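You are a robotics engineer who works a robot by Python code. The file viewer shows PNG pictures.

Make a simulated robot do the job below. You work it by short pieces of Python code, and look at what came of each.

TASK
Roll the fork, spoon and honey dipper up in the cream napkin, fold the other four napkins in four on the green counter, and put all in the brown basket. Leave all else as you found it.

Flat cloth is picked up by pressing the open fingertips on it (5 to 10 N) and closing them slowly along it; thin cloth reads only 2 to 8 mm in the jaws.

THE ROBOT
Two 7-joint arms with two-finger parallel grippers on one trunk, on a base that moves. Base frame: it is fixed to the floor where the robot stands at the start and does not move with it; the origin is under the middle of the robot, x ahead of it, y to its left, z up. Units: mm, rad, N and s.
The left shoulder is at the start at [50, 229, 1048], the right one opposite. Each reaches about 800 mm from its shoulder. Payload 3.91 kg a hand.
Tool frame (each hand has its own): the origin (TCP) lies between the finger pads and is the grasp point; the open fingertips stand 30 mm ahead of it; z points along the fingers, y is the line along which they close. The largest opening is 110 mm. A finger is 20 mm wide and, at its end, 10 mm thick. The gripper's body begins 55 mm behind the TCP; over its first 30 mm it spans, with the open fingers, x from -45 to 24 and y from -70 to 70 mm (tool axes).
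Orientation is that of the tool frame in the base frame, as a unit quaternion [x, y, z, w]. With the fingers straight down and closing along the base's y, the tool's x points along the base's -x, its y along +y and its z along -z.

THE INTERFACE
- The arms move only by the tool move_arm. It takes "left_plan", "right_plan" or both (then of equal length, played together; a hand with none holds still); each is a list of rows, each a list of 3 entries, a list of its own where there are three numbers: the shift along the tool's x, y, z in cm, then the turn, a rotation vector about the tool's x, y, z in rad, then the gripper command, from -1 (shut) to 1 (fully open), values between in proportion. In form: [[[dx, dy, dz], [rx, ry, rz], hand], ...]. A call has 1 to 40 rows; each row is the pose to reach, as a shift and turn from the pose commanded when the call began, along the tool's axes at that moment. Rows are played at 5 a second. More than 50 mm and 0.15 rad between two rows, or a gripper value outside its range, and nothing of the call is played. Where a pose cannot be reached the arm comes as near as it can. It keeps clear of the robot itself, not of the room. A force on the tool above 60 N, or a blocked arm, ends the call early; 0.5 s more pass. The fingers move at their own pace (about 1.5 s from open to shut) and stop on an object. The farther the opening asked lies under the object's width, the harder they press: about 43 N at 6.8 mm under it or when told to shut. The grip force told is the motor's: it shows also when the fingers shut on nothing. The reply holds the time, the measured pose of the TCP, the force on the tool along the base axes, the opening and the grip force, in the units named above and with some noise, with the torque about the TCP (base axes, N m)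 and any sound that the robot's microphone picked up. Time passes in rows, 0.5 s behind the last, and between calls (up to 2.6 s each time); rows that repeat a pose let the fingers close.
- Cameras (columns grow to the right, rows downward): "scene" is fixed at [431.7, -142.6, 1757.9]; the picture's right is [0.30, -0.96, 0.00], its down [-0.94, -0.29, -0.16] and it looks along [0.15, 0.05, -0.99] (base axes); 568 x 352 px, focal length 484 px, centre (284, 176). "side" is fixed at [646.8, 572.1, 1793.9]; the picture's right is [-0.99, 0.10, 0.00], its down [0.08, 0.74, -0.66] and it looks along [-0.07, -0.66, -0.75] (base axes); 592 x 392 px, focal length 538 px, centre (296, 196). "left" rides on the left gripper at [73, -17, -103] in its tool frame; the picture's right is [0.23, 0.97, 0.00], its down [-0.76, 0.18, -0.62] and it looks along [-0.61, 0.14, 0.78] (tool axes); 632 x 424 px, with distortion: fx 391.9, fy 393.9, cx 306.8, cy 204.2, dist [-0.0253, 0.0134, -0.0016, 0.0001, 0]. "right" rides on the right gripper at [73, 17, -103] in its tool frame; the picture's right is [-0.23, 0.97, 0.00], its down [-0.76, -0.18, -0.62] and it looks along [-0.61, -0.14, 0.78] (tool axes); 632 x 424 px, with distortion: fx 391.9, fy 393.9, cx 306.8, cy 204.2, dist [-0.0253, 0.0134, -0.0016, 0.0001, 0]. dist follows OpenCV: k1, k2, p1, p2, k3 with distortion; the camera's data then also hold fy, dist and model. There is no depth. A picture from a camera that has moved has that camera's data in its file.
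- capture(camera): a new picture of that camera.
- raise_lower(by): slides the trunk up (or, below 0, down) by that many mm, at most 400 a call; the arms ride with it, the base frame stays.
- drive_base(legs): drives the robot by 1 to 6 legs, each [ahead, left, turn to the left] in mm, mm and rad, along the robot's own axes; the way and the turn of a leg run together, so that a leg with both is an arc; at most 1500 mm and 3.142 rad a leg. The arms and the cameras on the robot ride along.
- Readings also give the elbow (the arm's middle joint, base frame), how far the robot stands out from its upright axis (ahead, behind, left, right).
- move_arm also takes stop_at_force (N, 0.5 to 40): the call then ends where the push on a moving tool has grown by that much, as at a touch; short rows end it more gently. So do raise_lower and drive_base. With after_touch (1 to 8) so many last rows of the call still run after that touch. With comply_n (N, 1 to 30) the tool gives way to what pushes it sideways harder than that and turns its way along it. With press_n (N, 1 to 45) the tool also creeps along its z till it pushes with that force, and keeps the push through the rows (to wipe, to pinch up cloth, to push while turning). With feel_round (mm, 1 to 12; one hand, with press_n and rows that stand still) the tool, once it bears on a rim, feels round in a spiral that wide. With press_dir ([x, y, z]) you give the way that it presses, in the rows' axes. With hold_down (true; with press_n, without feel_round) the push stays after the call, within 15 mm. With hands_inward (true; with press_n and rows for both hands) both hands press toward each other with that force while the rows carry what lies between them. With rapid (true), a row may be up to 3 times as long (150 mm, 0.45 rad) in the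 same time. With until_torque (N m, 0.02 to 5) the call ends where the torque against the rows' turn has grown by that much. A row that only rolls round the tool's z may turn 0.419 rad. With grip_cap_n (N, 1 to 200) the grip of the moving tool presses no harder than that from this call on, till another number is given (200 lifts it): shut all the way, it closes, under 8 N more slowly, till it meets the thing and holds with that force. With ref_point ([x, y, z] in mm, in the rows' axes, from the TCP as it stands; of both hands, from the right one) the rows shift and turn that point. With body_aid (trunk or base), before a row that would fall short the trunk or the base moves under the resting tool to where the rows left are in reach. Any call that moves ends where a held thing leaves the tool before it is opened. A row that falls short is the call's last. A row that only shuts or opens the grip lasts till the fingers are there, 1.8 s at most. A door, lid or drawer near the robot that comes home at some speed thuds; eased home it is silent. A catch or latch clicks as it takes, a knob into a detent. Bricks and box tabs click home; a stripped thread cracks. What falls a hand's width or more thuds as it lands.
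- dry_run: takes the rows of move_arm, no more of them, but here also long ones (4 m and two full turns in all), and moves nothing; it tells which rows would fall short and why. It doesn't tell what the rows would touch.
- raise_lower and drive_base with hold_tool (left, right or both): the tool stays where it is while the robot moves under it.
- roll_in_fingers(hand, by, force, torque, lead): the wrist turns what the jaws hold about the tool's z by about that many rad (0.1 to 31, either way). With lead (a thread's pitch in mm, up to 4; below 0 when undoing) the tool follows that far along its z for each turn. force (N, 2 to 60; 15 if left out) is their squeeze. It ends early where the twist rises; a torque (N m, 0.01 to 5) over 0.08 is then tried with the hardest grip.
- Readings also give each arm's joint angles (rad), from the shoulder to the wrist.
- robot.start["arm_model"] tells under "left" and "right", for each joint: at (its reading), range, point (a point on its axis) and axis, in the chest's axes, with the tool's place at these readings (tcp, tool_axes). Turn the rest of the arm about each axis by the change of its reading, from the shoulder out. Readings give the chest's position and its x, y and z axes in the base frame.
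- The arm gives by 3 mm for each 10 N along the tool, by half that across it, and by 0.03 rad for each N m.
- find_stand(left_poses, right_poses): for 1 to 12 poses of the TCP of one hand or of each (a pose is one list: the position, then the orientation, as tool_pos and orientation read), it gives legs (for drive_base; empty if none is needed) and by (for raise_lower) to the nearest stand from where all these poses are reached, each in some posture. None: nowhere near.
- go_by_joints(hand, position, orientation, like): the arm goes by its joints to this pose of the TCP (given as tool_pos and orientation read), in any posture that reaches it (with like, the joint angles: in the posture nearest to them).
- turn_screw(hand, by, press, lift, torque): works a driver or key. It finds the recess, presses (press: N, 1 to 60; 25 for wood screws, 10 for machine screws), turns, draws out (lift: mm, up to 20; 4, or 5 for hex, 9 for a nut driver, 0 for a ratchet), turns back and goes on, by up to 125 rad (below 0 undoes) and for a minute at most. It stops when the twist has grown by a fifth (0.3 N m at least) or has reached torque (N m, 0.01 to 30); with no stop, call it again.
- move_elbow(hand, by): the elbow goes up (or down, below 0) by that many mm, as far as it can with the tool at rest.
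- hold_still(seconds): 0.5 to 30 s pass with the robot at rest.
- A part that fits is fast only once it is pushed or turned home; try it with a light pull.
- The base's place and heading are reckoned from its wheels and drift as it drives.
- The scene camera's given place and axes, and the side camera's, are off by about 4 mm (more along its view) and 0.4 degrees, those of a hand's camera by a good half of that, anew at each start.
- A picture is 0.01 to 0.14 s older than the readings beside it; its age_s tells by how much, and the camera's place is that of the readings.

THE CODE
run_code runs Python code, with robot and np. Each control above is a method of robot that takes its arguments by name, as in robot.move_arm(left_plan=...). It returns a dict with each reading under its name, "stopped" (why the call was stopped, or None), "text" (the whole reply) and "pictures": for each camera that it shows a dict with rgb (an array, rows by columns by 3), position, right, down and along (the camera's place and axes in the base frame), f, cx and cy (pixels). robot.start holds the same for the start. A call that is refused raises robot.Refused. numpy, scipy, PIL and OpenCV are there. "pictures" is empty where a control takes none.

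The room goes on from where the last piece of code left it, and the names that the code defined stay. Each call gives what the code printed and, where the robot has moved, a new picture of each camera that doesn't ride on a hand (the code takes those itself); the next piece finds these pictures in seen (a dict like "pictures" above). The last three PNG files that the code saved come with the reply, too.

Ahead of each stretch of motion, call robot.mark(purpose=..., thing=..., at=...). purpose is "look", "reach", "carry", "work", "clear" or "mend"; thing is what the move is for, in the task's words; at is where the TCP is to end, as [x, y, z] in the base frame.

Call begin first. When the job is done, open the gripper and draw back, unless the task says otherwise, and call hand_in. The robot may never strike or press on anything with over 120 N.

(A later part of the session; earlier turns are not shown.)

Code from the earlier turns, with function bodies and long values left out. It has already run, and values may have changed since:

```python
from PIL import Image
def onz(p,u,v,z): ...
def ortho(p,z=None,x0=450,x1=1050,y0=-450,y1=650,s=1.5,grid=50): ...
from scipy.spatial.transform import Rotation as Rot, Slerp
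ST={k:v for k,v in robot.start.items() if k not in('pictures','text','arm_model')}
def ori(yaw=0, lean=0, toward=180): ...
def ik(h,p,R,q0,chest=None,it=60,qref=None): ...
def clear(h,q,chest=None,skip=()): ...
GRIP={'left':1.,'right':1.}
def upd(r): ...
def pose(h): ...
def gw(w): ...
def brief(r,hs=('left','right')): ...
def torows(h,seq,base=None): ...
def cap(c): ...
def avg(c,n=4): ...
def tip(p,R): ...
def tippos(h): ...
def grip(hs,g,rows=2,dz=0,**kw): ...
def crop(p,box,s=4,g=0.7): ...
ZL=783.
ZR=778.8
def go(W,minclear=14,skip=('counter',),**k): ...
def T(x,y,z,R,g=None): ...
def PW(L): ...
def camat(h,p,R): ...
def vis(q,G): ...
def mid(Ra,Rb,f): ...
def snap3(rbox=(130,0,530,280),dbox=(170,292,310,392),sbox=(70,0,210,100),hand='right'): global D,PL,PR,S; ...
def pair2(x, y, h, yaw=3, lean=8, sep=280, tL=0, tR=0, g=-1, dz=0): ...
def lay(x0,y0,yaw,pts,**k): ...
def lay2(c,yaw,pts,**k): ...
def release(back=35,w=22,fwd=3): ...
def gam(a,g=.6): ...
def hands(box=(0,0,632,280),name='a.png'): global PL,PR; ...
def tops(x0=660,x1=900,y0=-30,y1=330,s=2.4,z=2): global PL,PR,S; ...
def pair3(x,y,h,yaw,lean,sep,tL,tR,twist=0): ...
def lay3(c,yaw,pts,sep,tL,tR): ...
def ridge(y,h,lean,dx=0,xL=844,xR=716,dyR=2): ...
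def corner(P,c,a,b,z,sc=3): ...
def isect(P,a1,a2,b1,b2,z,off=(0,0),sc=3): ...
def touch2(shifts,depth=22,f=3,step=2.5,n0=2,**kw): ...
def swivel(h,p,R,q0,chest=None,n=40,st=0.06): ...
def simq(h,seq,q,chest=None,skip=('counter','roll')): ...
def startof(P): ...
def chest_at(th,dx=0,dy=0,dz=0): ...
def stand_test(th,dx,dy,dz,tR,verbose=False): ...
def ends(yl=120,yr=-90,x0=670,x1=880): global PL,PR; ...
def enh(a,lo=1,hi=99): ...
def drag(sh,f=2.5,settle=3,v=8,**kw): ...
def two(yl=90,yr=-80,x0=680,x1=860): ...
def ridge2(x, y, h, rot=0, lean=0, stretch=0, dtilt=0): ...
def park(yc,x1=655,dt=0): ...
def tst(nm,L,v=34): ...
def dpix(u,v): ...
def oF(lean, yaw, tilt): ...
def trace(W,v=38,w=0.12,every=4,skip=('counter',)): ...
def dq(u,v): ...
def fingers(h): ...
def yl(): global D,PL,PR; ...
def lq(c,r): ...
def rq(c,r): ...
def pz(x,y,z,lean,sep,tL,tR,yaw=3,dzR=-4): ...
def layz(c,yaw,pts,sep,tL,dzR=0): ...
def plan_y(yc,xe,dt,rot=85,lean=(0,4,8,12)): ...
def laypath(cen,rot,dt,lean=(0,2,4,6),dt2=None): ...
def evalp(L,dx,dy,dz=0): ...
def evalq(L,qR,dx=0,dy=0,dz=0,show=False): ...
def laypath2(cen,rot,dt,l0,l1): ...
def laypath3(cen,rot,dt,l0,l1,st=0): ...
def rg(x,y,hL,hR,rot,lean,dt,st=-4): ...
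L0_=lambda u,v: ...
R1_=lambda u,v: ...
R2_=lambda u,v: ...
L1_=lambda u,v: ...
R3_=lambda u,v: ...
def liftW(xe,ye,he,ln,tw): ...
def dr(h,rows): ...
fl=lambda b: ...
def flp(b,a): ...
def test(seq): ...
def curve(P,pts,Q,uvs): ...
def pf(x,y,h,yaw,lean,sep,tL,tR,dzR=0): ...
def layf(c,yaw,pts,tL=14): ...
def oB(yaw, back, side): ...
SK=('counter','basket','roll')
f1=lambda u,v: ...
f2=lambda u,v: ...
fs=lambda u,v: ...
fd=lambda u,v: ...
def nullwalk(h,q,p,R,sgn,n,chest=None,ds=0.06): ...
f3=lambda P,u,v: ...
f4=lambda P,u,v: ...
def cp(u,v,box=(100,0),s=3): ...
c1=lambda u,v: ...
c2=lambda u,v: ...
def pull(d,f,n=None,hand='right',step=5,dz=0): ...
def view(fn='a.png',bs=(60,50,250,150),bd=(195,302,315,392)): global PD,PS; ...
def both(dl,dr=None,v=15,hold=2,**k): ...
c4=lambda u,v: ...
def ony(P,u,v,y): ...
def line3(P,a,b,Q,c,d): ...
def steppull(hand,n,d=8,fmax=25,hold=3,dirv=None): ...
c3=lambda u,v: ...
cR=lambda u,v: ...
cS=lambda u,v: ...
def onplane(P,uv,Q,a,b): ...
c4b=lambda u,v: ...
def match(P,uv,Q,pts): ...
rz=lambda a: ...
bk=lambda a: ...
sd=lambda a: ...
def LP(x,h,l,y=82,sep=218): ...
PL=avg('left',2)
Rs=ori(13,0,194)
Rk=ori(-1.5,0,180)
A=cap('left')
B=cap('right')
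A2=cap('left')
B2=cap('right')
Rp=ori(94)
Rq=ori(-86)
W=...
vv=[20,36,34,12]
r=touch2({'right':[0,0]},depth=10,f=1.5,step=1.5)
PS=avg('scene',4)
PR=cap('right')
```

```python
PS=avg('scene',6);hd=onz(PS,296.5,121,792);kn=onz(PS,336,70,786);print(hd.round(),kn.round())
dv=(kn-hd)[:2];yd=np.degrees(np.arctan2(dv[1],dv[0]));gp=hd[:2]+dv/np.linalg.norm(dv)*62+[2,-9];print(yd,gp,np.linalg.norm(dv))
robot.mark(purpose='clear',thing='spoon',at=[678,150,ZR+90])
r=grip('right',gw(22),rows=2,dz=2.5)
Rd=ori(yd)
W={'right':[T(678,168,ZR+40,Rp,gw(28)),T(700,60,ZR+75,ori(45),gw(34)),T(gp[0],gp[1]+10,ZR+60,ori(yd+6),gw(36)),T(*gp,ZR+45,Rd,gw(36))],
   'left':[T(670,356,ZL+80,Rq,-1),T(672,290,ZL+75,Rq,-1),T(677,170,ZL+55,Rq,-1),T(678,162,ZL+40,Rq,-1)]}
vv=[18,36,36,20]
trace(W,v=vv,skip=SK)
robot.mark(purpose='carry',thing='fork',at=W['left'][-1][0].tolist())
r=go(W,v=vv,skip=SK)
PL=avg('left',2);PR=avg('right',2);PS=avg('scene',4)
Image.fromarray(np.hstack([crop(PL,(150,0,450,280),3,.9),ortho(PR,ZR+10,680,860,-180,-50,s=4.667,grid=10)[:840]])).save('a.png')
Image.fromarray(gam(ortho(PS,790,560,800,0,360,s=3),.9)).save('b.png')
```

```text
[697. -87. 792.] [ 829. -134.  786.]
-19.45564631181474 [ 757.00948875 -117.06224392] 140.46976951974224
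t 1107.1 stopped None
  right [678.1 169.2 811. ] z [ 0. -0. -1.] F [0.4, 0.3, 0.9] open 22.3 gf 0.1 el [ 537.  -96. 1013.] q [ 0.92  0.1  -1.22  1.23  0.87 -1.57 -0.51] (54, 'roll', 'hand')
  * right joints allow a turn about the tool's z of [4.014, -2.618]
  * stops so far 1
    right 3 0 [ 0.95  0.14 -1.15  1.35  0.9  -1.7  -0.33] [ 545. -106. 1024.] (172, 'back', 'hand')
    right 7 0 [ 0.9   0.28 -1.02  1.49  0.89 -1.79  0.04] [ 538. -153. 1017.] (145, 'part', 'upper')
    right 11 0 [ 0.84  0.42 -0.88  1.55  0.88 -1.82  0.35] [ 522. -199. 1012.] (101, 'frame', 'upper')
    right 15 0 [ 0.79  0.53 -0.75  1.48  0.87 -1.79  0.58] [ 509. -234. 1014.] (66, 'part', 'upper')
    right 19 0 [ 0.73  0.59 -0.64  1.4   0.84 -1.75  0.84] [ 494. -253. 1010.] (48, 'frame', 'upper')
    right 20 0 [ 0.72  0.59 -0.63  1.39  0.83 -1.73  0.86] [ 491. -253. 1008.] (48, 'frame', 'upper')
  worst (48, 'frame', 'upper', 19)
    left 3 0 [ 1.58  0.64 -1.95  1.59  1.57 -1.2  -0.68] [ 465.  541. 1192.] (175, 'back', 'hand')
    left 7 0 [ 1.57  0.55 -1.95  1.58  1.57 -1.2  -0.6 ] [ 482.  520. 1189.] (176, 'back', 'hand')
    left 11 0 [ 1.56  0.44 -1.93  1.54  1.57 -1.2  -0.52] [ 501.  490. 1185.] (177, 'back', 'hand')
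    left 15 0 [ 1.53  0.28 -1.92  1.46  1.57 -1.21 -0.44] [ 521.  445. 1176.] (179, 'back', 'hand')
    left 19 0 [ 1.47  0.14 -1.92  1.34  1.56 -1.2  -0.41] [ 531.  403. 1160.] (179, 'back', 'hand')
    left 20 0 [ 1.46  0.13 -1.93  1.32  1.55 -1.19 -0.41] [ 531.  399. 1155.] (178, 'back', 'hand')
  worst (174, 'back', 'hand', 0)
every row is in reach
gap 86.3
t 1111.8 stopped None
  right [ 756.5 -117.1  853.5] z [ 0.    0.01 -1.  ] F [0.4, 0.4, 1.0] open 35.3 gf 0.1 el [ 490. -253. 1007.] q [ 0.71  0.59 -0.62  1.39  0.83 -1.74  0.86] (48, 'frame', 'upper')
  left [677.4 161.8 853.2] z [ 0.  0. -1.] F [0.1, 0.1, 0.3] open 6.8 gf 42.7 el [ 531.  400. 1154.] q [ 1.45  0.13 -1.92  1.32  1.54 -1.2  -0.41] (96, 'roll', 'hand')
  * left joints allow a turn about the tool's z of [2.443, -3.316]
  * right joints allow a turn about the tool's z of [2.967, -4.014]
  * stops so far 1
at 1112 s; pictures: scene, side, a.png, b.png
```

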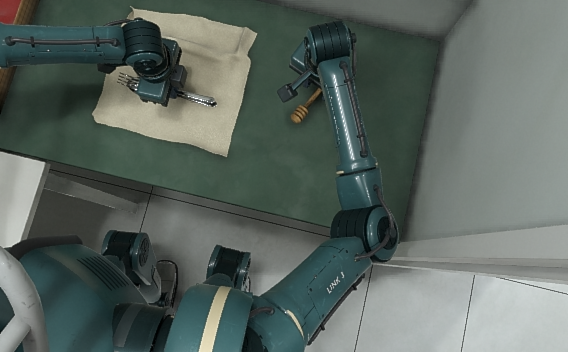

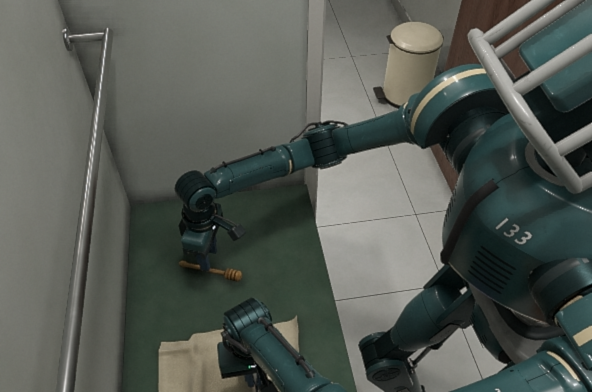

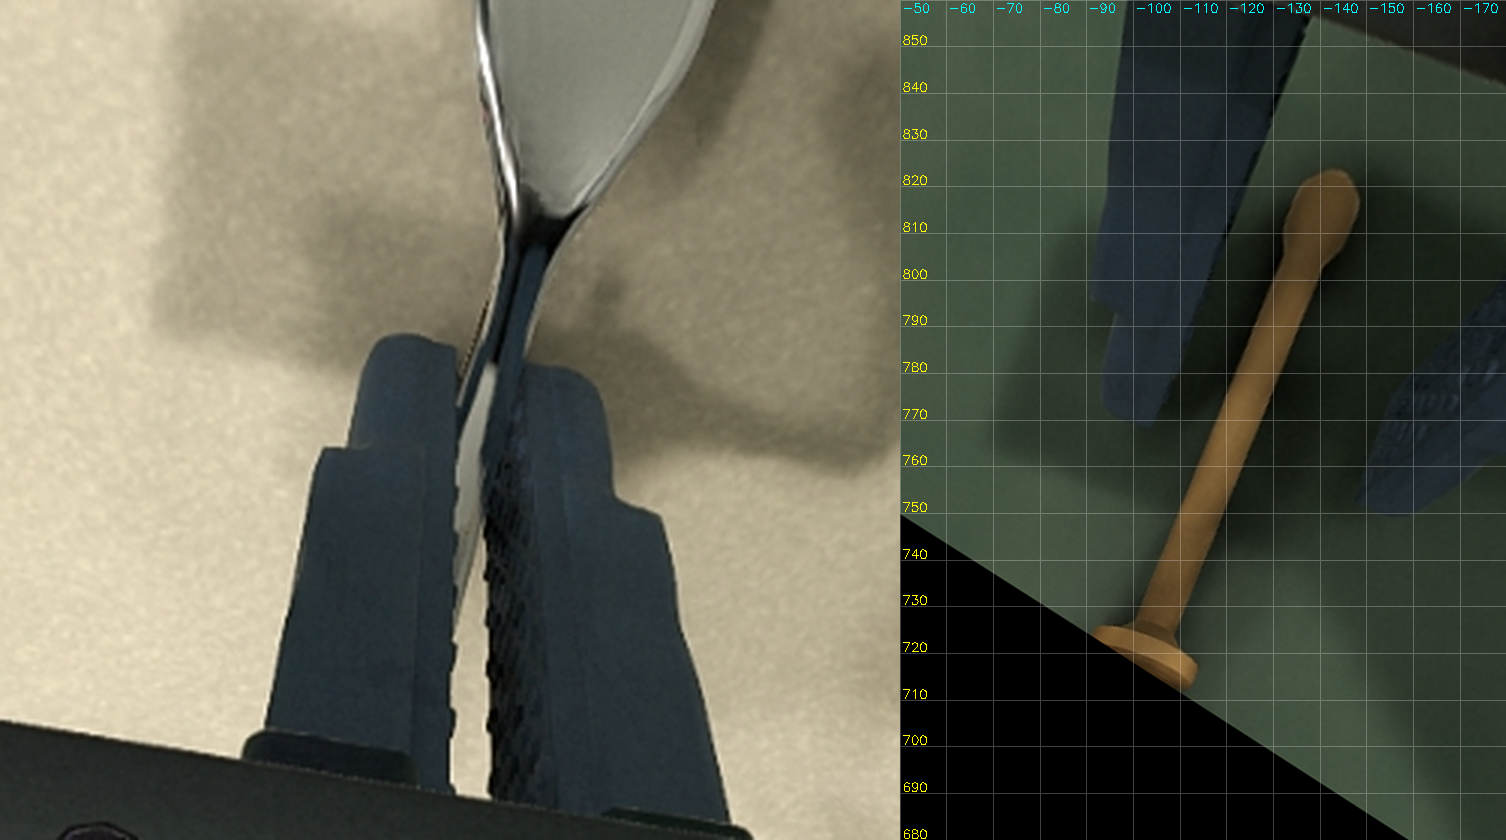

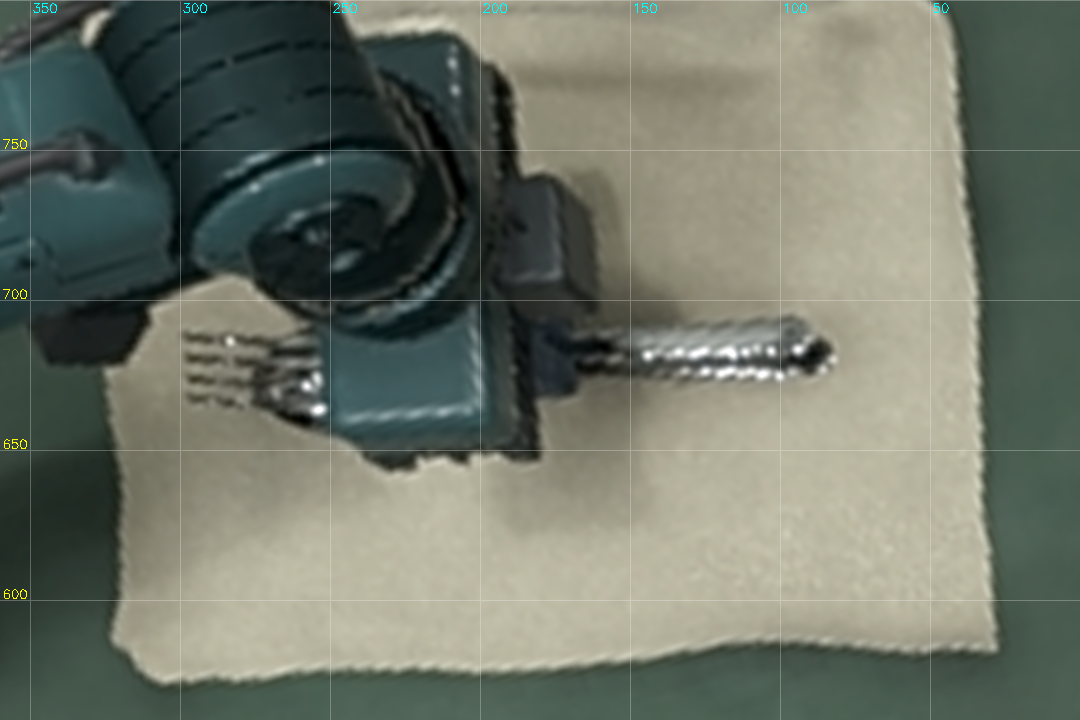

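```python
Rd=ori(-21.5)
r=go({'left':[T(680.5,161,ZL+20,Rq,-1)],'right':[T(748,-114,ZR+14,Rd,gw(32))]},v=14,skip=SK,quiet=True)
r=touch2({'left':[0,0]},depth=16,f=1.5,step=1.5)
r=go({'right':[T(748,-114,ZR+2,Rd,gw(32))]},v=8,skip=SK,quiet=True)
A=cap('left')
robot.mark(purpose='reach',thing='honey dipper',at=pose('right')[0].tolist())
r=grip(['left','right'],{'left':gw(24),'right':-1},rows=2)
A2=cap('left');B=cap('right')
Image.fromarray(np.hstack([crop(x,(200,0,440,280),2,.8) for x in (A,A2,B)])).save('a.png')
```

```text
t 1114.8 stopped stopped in row 6 (left hand): the force on the tool changed by as much as was asked; the commanded pose now lies on the row's line, as far along as the tool got
  left [681.4 161.3 827.7] z [ 0.  0. -1.] F [0.6, -0.2, 2.2] open 6.8 gf 42.8 el [ 530.  392. 1137.] q [ 1.4   0.1  -1.92  1.25  1.52 -1.17 -0.44] (71, 'roll', 'hand')
  * left joints allow a turn about the tool's z of [2.443, -3.491]
  * stops so far 1
  * stopped in row 6 (left hand) the force on the tool changed by as much as was asked; the commanded pose now lies on the row's line, as far along as the tool got
  tips [array([681.4, 161.3, 797.7])]
t 1116.9 stopped None
  left [680.3 161.3 827.7] z [ 0.  0. -1.] F [0.3, 0.0, 0.7] open 23.9 gf 0.0 el [ 529.  392. 1137.] q [ 1.4   0.11 -1.92  1.26  1.52 -1.17 -0.44] (71, 'roll', 'hand')
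  right [ 748.5 -113.9  811.3] z [ 0. -0. -1.] F [0.5, 0.5, 1.0] open 7.4 gf 42.6 el [ 479. -248.  992.] q [ 0.65  0.56 -0.64  1.35  0.78 -1.65  0.88] (54, 'frame', 'upper')
  * left_mean force [0.35, -0.07, 0.96]
  * right_mean force [0.42, 0.4, 0.95]
  * left joints allow a turn about the tool's z of [2.443, -3.491]
  * right joints allow a turn about the tool's z of [2.967, -4.014]
  * stops so far 1
at 1117 s; pictures: scene, side, a.png
```

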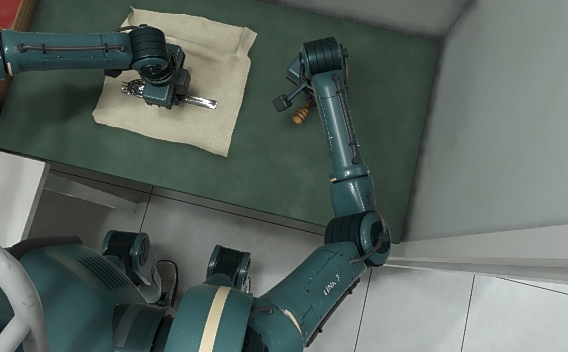

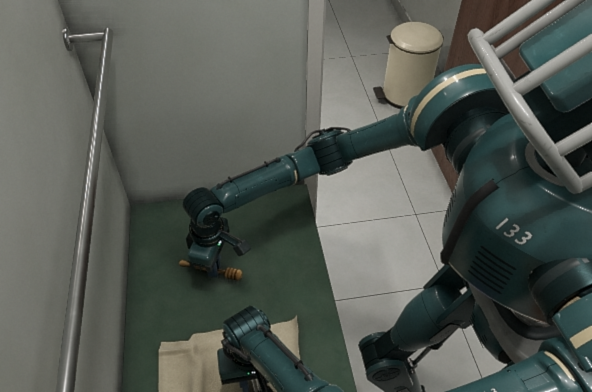

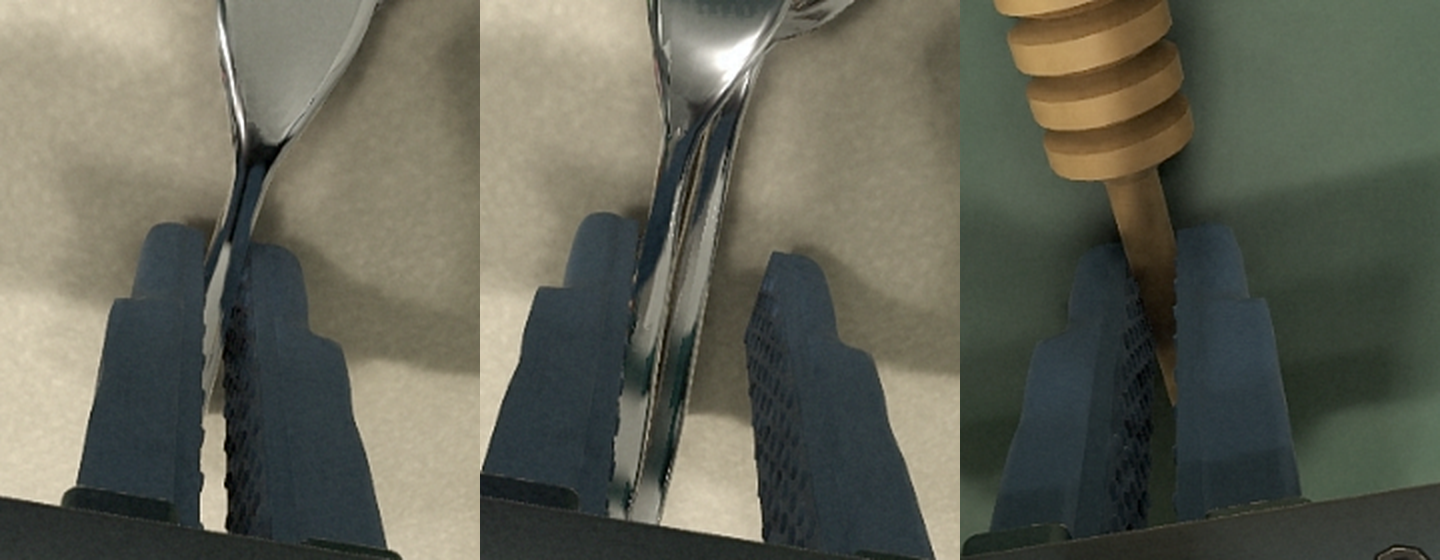

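```python
Rp=ori(94)
W={'left':[T(681,162,ZL+45,Rq,gw(30)),T(650,240,ZL+70,ori(-88),gw(44)),T(615,300,ZL+62,ori(-90),gw(46)),T(612,300,ZL+60,ori(-90),gw(46))],
   'right':[T(746,-110,ZR+35,Rd,-1),T(715,-10,ZR+65,ori(30),-1),T(680,120,ZR+55,ori(88),-1),T(678,134,ZR+42,Rp,-1)]}
vv=[18,36,36,16]
trace(W,v=vv,skip=SK,every=8)
robot.mark(purpose='carry',thing='honey dipper',at=tip([678,140,ZR+12],Rp).tolist())
r=go(W,v=vv,skip=SK)
PR=avg('right',2);PS=avg('scene',6);PL=avg('left',2)
Image.fromarray(np.hstack([crop(PR,(170,0,470,280),3,.9),crop(PL,(170,0,470,280),3,.9)])).save('a.png')
Image.fromarray(gam(ortho(PS,790,560,800,0,360,s=3),.9)).save('b.png')
```

```text
left 7 0 [ 1.52  0.33 -1.91  1.54  1.53 -1.22 -0.42] [ 515.  458. 1176.] (193, 'back', 'hand')
    left 15 0 [ 1.55  0.57 -1.96  1.76  1.48 -1.18 -0.48] [ 478.  525. 1184.] (177, 'white', 'hand')
    left 20 0 [ 1.55  0.62 -1.98  1.81  1.45 -1.17 -0.47] [ 470.  536. 1183.] (163, 'white', 'hand')
  worst (163, 'white', 'hand', 20)
    right 7 0 [ 0.76  0.54 -0.77  1.55  0.87 -1.79  0.49] [ 501. -237. 1008.] (64, 'frame', 'upper')
    right 15 0 [ 0.88  0.34 -1.03  1.53  0.9  -1.76 -0.14] [ 532. -173. 1015.] (126, 'part', 'upper')
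    right 20 0 [ 0.93  0.22 -1.15  1.42  0.91 -1.68 -0.49] [ 541. -133. 1019.] (165, 'part', 'upper')
  worst (48, 'frame', 'upper', 2)
every row is in reach
gap 75.5
t 1121.5 stopped None
  left [612.5 299.8 872.4] z [-0.   -0.01 -1.  ] F [0.3, -0.1, 0.7] open 46.8 gf 0.1 el [ 469.  536. 1182.] q [ 1.55  0.62 -1.98  1.81  1.45 -1.17 -0.47] (129, 'roll', 'hand')
  right [678.  134.1 851.1] z [-0.  0. -1.] F [0.3, 0.3, 0.9] open 7.4 gf 43.2 el [ 540. -132. 1016.] q [ 0.92  0.22 -1.14  1.42  0.9  -1.69 -0.5 ] (94, 'roll', 'hand')
  * left joints allow a turn about the tool's z of [2.443, -3.491]
  * right joints allow a turn about the tool's z of [4.014, -2.618]
  * stops so far 1
at 1122 s; pictures: scene, side, a.png, b.png
```

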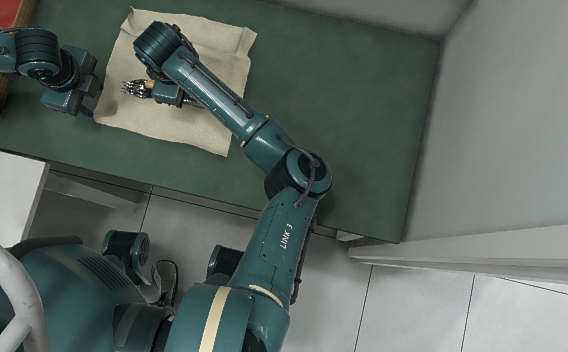

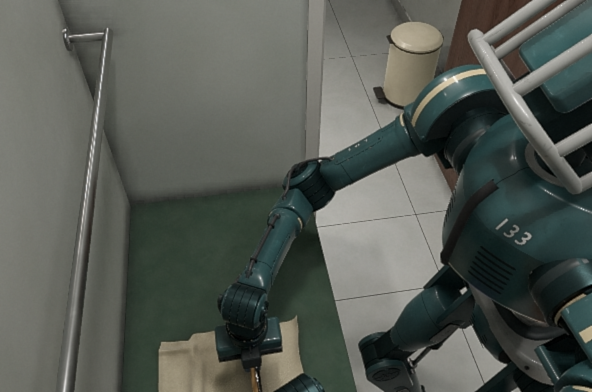

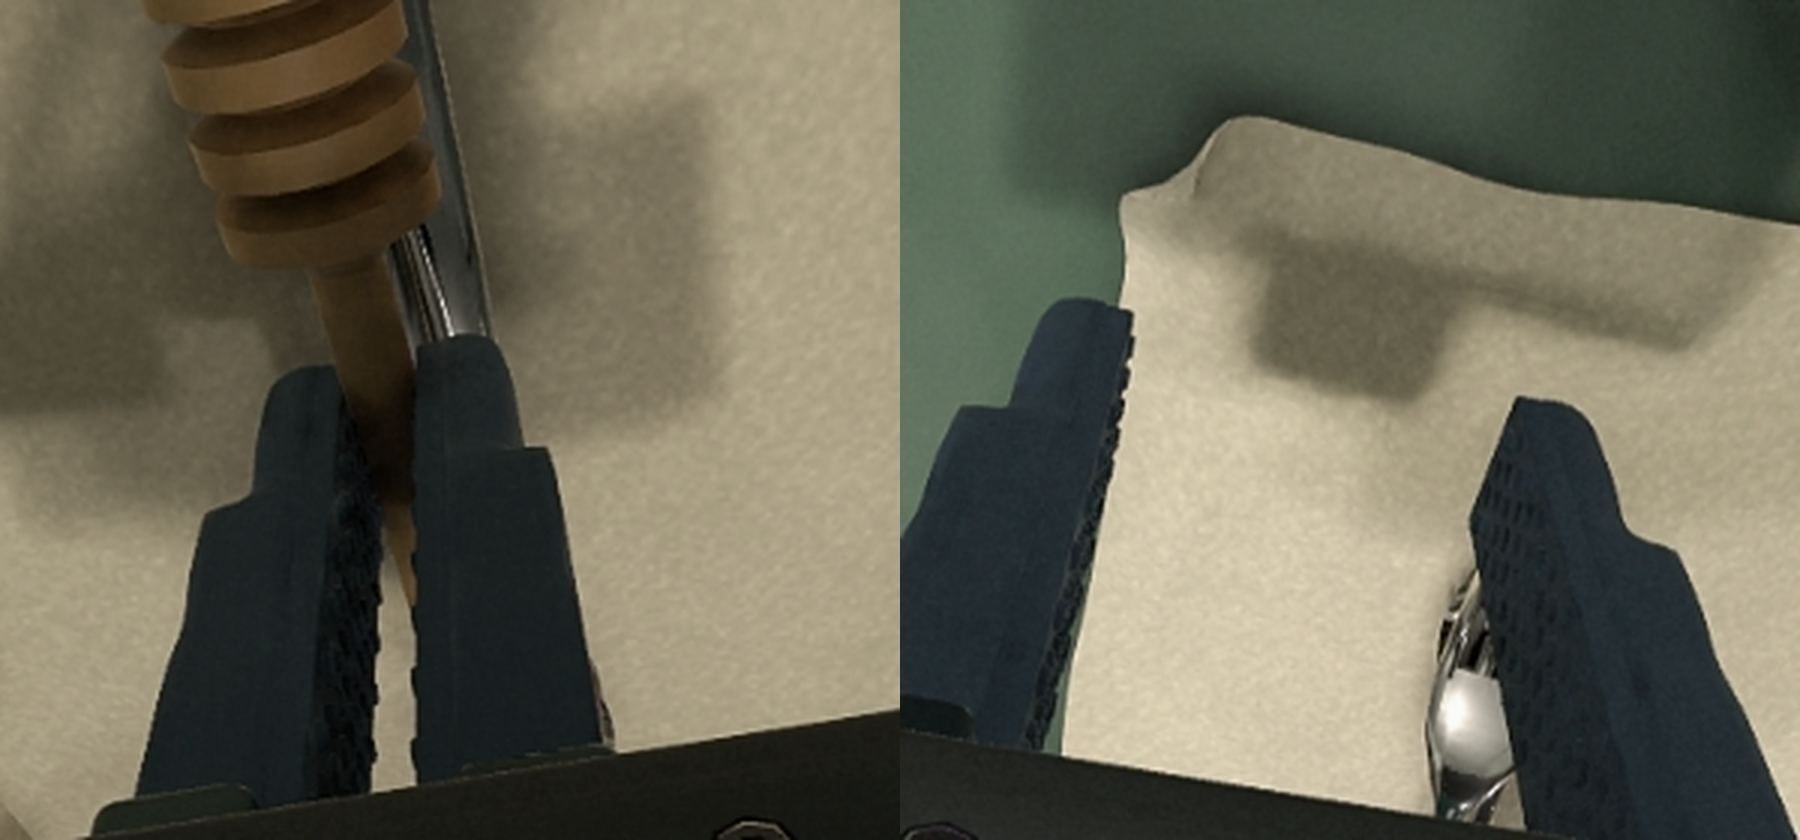

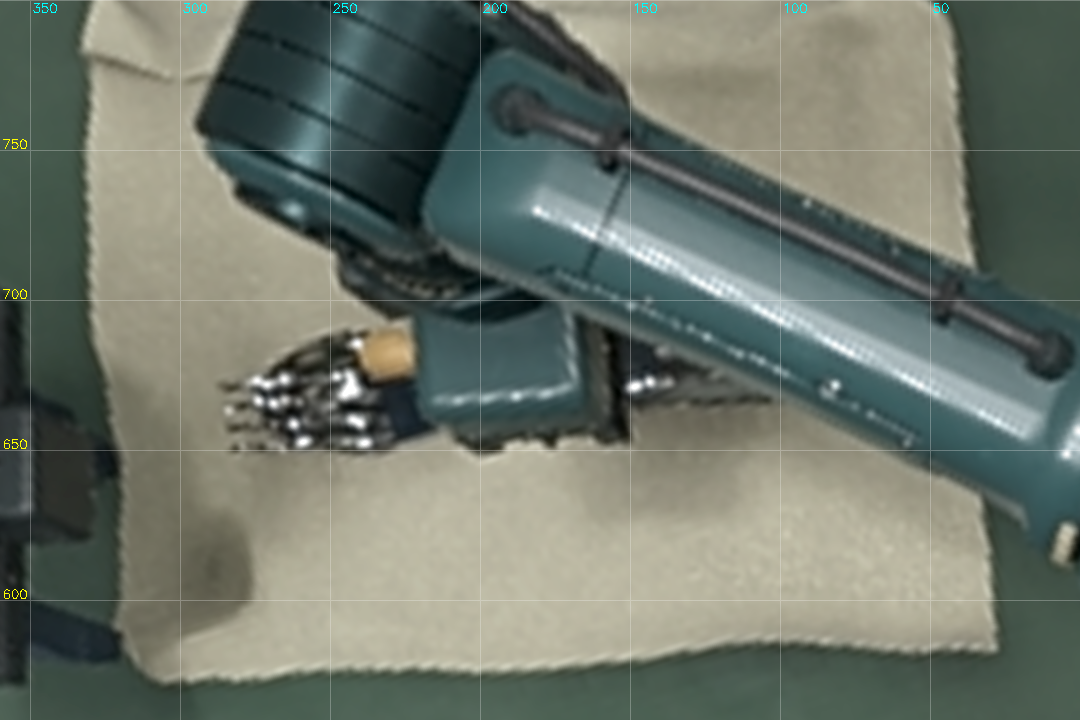

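```python
r=go({'right':[T(676.5,141,ZR+22,Rp,-1)]},v=14,skip=SK,quiet=True)
r=touch2({'right':[0,0]},depth=18,f=1.5,step=1.5)
A=cap('right')
robot.mark(purpose='clear',thing='honey dipper',at=[660,100,ZR+80])
r=grip('right',gw(18),rows=2,dz=0.5)
B=cap('right')
W={'right':[T(676.5,141,ZR+45,Rp,gw(24)),T(640,90,ZR+58,ori(92),gw(44)),T(614,62,ZR+35,ori(90),gw(46))]}
robot.mark(purpose='reach',thing='cream napkin',at=tip([614,62,ZR],ori(90)).tolist())
r=go(W,v=[14,30,26],skip=SK)
PR=avg('right',2);PS=avg('scene',6);PL=avg('left',2)
Image.fromarray(np.hstack([crop(x,(200,0,440,280),2,.8) for x in (A,B)]+[crop(PR,(0,0,440,280),2,.8)])).save('a.png')
Image.fromarray(gam(ortho(PS,790,560,800,0,360,s=3),.9)).save('b.png')
```

```text
t 1124.2 stopped stopped in row 6 (right hand): the force on the tool changed by as much as was asked; the commanded pose now lies on the row's line, as far along as the tool got
  right [676.  141.2 826.7] z [ 0.01  0.01 -1.  ] F [0.3, 0.3, 2.6] open 7.4 gf 43.0 el [ 534. -126. 1008.] q [ 0.89  0.2  -1.16  1.37  0.87 -1.63 -0.5 ] (69, 'roll', 'hand')
  * right joints allow a turn about the tool's z of [4.014, -2.618]
  * stops so far 1
  * stopped in row 6 (right hand) the force on the tool changed by as much as was asked; the commanded pose now lies on the row's line, as far along as the tool got
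  tips [array([676.2, 141.5, 796.7])]
t 1125.0 stopped None
  right [676.3 140.4 826.4] z [ 0.01 -0.   -1.  ] F [0.1, 0.4, 0.9] open 18.3 gf 0.1 el [ 535. -125. 1008.] q [ 0.89  0.19 -1.16  1.37  0.86 -1.64 -0.5 ] (69, 'roll', 'hand')
  * right joints allow a turn about the tool's z of [4.014, -2.618]
  * stops so far 1
t 1127.2 stopped None
  right [614.8  61.6 844.1] z [-0.    0.01 -1.  ] F [0.3, 0.6, 0.9] open 45.6 gf 0.1 el [ 502. -215.  996.] q [ 0.76  0.48 -1.1   1.82  0.89 -1.74 -0.34] (85, 'part', 'upper')
  * right joints allow a turn about the tool's z of [3.665, -2.793]
  * stops so far 1
at 1127 s; pictures: scene, side, a.png, b.png
```

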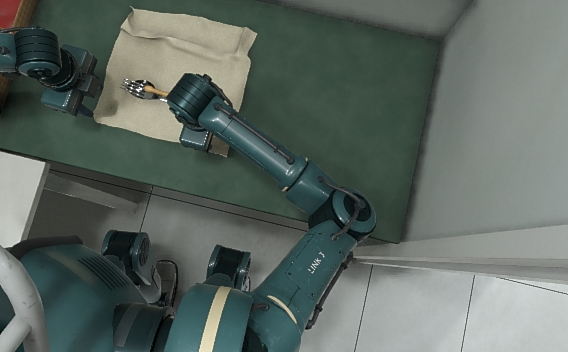

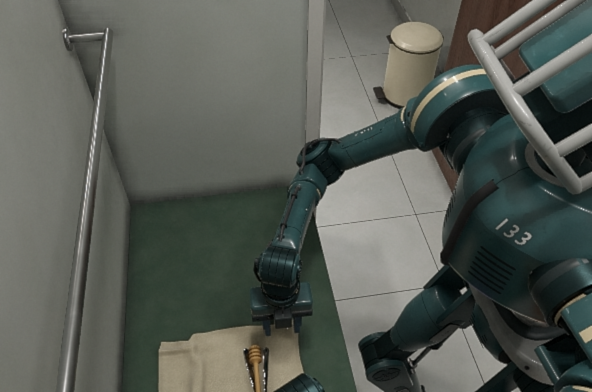

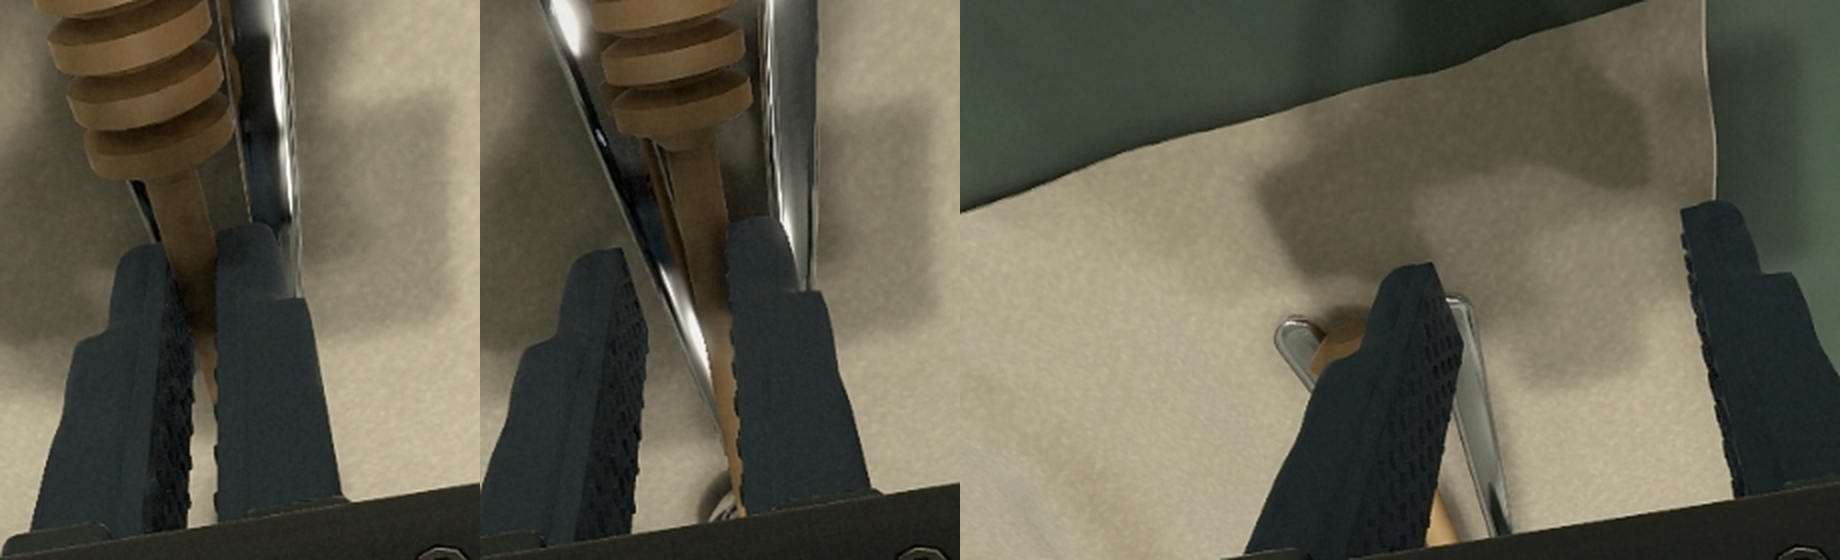

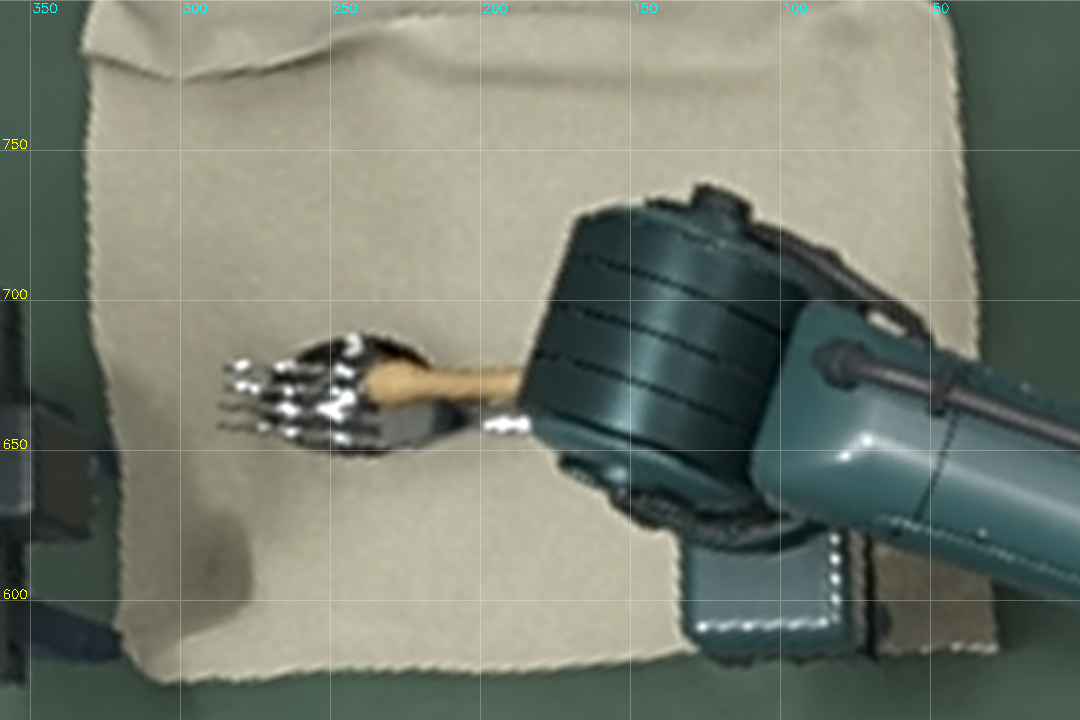

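```python
Image.fromarray(np.hstack([ortho(PL,ZL+1.5,560,720,230,340,s=5,grid=10),ortho(PR,ZR+1.5,560,720,10,130,s=5,grid=10)])).save('a.png')
```

```text
at 1127 s; pictures: a.png
```

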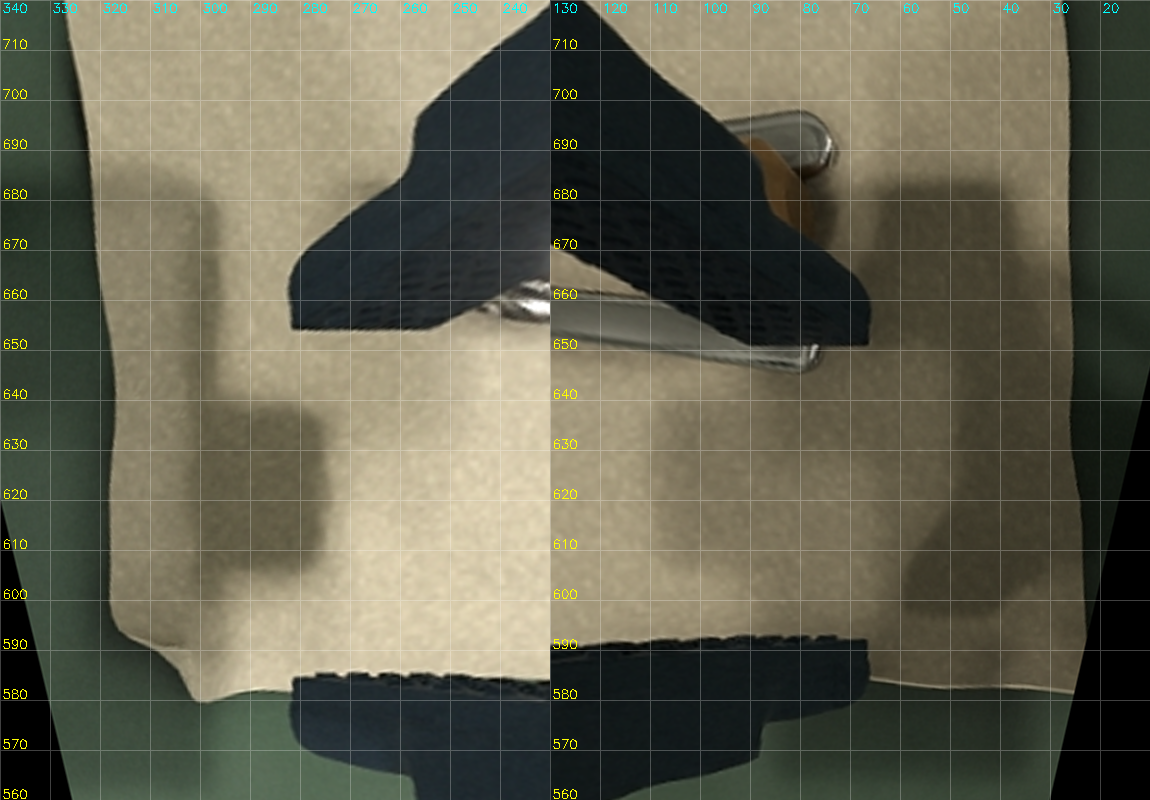

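```python
import linecache
PS=avg('scene',6);PD=avg('side',4);PL=avg('left',4);PR=avg('right',4)
print(tippos('left').round(),tippos('right').round())
o=ortho(PS,781,520,920,-30,380,2.4,50)
Image.fromarray(o).save('a.png')
Image.fromarray(np.hstack([gam(PL['rgb']) if 0 else crop(PL,(0,0,632,424),1,.8),crop(PR,(0,0,632,424),1,.8)])).save('b.png')
Image.fromarray(np.hstack([ortho(PL,783,540,880,130,370,2.5,50),ortho(PR,779,540,880,-20,220,2.5,50)])).save('c.png')
```

```text
[612. 300. 843.] [615.  62. 814.]
at 1127 s; pictures: a.png, b.png, c.png
```

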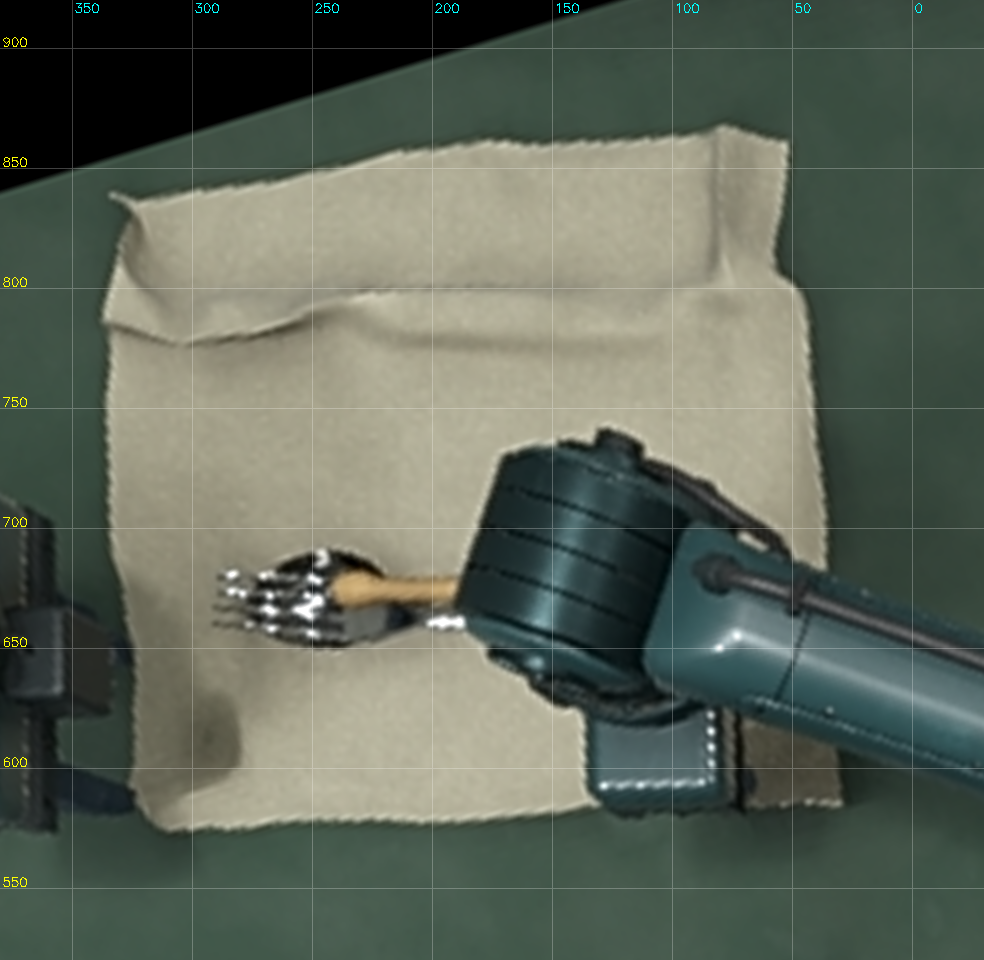

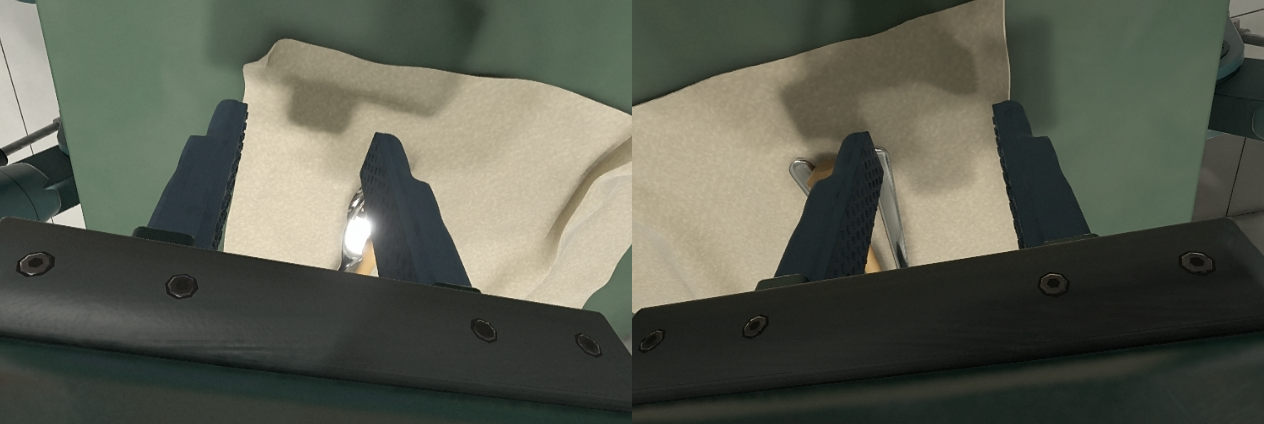

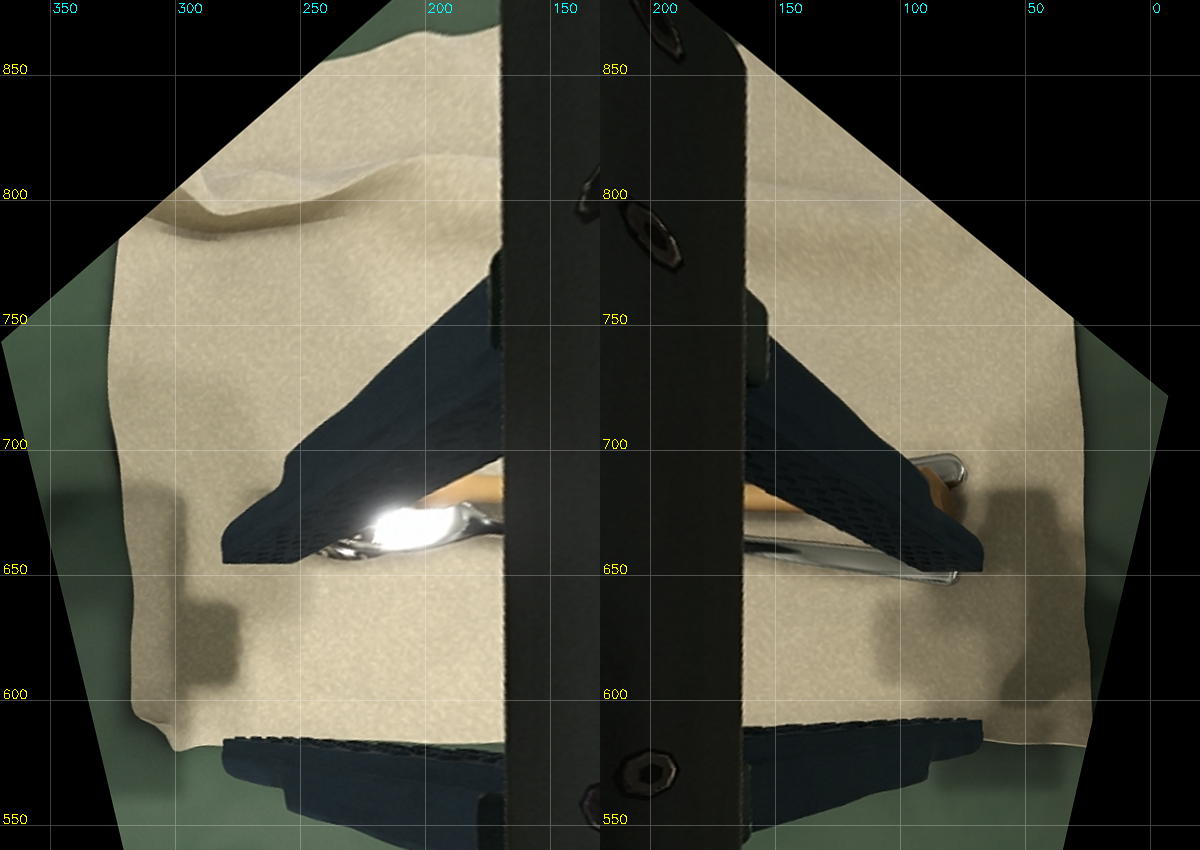

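```python
for h,x,y,R in [('right',832,85,ori(90)),('right',832,85,ori(90,10,180)),('right',815,85,ori(90)),('left',808,290,ori(-90)),('left',808,290,ori(-90,10,180)),
                ('right',680,56,ori(90,35,0)),('left',680,290,ori(-90,35,0))]:
    q=np.array(ST[h+'_joint angles']);p0,R0_=pose(h);p1=tip([x,y,(ZL if h=='left' else ZR)+(0 if x>700 else 26)],R)
    for t in np.linspace(0,1,12)[1:]:
        Rt=Slerp([0,1],Rot.from_matrix([R0_,R]))(t).as_matrix()
        q,e=ik(h,p0+(p1-p0)*t,Rt,q)
    print(h,x,y,round(e,1),q.round(2),clear(h,q,skip=SK))
    print('   ',robot.dry_run(**{h+'_plan':torows(h,[(p0+(p1-p0)*t,Slerp([0,1],Rot.from_matrix([R0_,R]))(t).as_matrix(),GRIP[h]) for t in np.linspace(0,1,9)[1:]])})['text'][:200])
print({k:v for k,v in ST.items() if 'chest' in k or 'base' in k or 'stand' in k})
```

```text
right 832 85 4.7 [ 1.16 -0.08 -1.07  0.3   0.95 -1.33 -1.09] (31, 'back', 'hand')
    every row is in reach
right 832 85 0.0 [ 1.04  0.1  -1.11  0.77  0.81 -1.31 -0.84] (43, 'back', 'hand')
    every row is in reach
right 815 85 0.0 [ 1.1   0.02 -1.08  0.55  0.93 -1.4  -0.97] (44, 'back', 'hand')
    every row is in reach
left 808 290 0.6 [ 1.26 -0.15 -1.81  0.1   1.73 -1.24 -1.43] (41, 'back', 'hand')
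    every row is in reach
left 808 290 0.0 [ 1.34  0.17 -1.88  0.8   1.54 -1.01 -1.  ] (56, 'back', 'hand')
    every row is in reach
right 680 56 0.0 [ 1.02  0.12 -1.05  0.71  1.25 -1.92 -0.92] (85, 'back', 'fore')
    every row is in reach
left 680 290 3.5 [ 1.25 -0.12 -1.92  0.18  1.93 -1.8  -1.4 ] (75, 'back', 'fore')
    every row is in reach
{'stands out': [480.0, 300.0, 460.0, 420.0], 'chest position': [208.5, 106.2, 1195.6], 'chest axes': [[0.9921, 0.1257, 0.0], [-0.1257, 0.9921, 0.0], [0.0, 0.0, 1.0]]}
at 1127 s; pictures: scene, side
```

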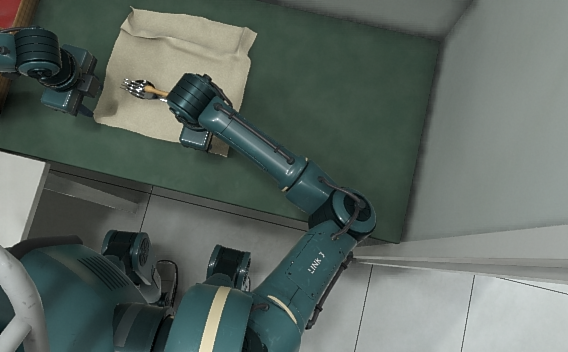

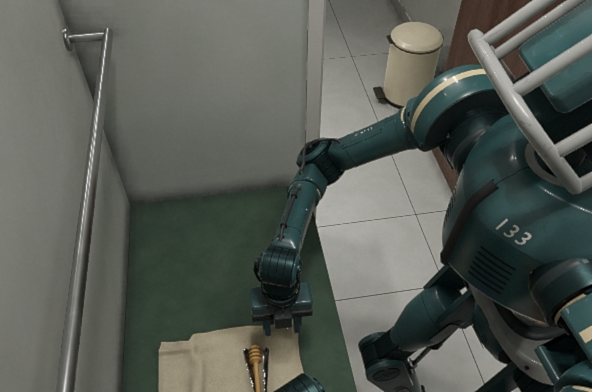

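```python
RL=ori(-90);RR=ori(90)
robot.mark(purpose='reach',thing='cream napkin',at=tip([607,56,ZR],RR).tolist())
W={'left':[T(607,292,ZL+30,RL,gw(38)),T(606,291,ZL+8,RL,gw(38))],'right':[T(609,57,ZR+22,RR,gw(38)),T(607,56,ZR+7,RR,gw(38))]}
r=go(W,v=[16,10],skip=SK,hold=1)
PL=avg('left',3);PR=avg('right',3)
Image.fromarray(np.hstack([ortho(PL,783,550,720,220,350,5,10),ortho(PR,779,550,720,0,130,5,10)])).save('a.png')
```

```text
t 1128.7 stopped None
  left [605.4 290.9 820.9] z [ 0.    0.01 -1.  ] F [0.2, -0.1, 0.7] open 37.8 gf 0.2 el [ 477.  522. 1152.] q [ 1.44  0.56 -2.01  1.75  1.35 -1.1  -0.44] (79, 'roll', 'hand')
  right [606.9  56.  815.5] z [-0. -0. -1.] F [0.4, 0.3, 0.8] open 37.8 gf 0.1 el [ 492. -220.  987.] q [ 0.71  0.49 -1.14  1.8   0.84 -1.68 -0.35] (58, 'roll', 'hand')
  * left joints allow a turn about the tool's z of [2.618, -3.491]
  * right joints allow a turn about the tool's z of [4.014, -2.793]
  * stops so far 1
at 1129 s; pictures: scene, side, a.png
```

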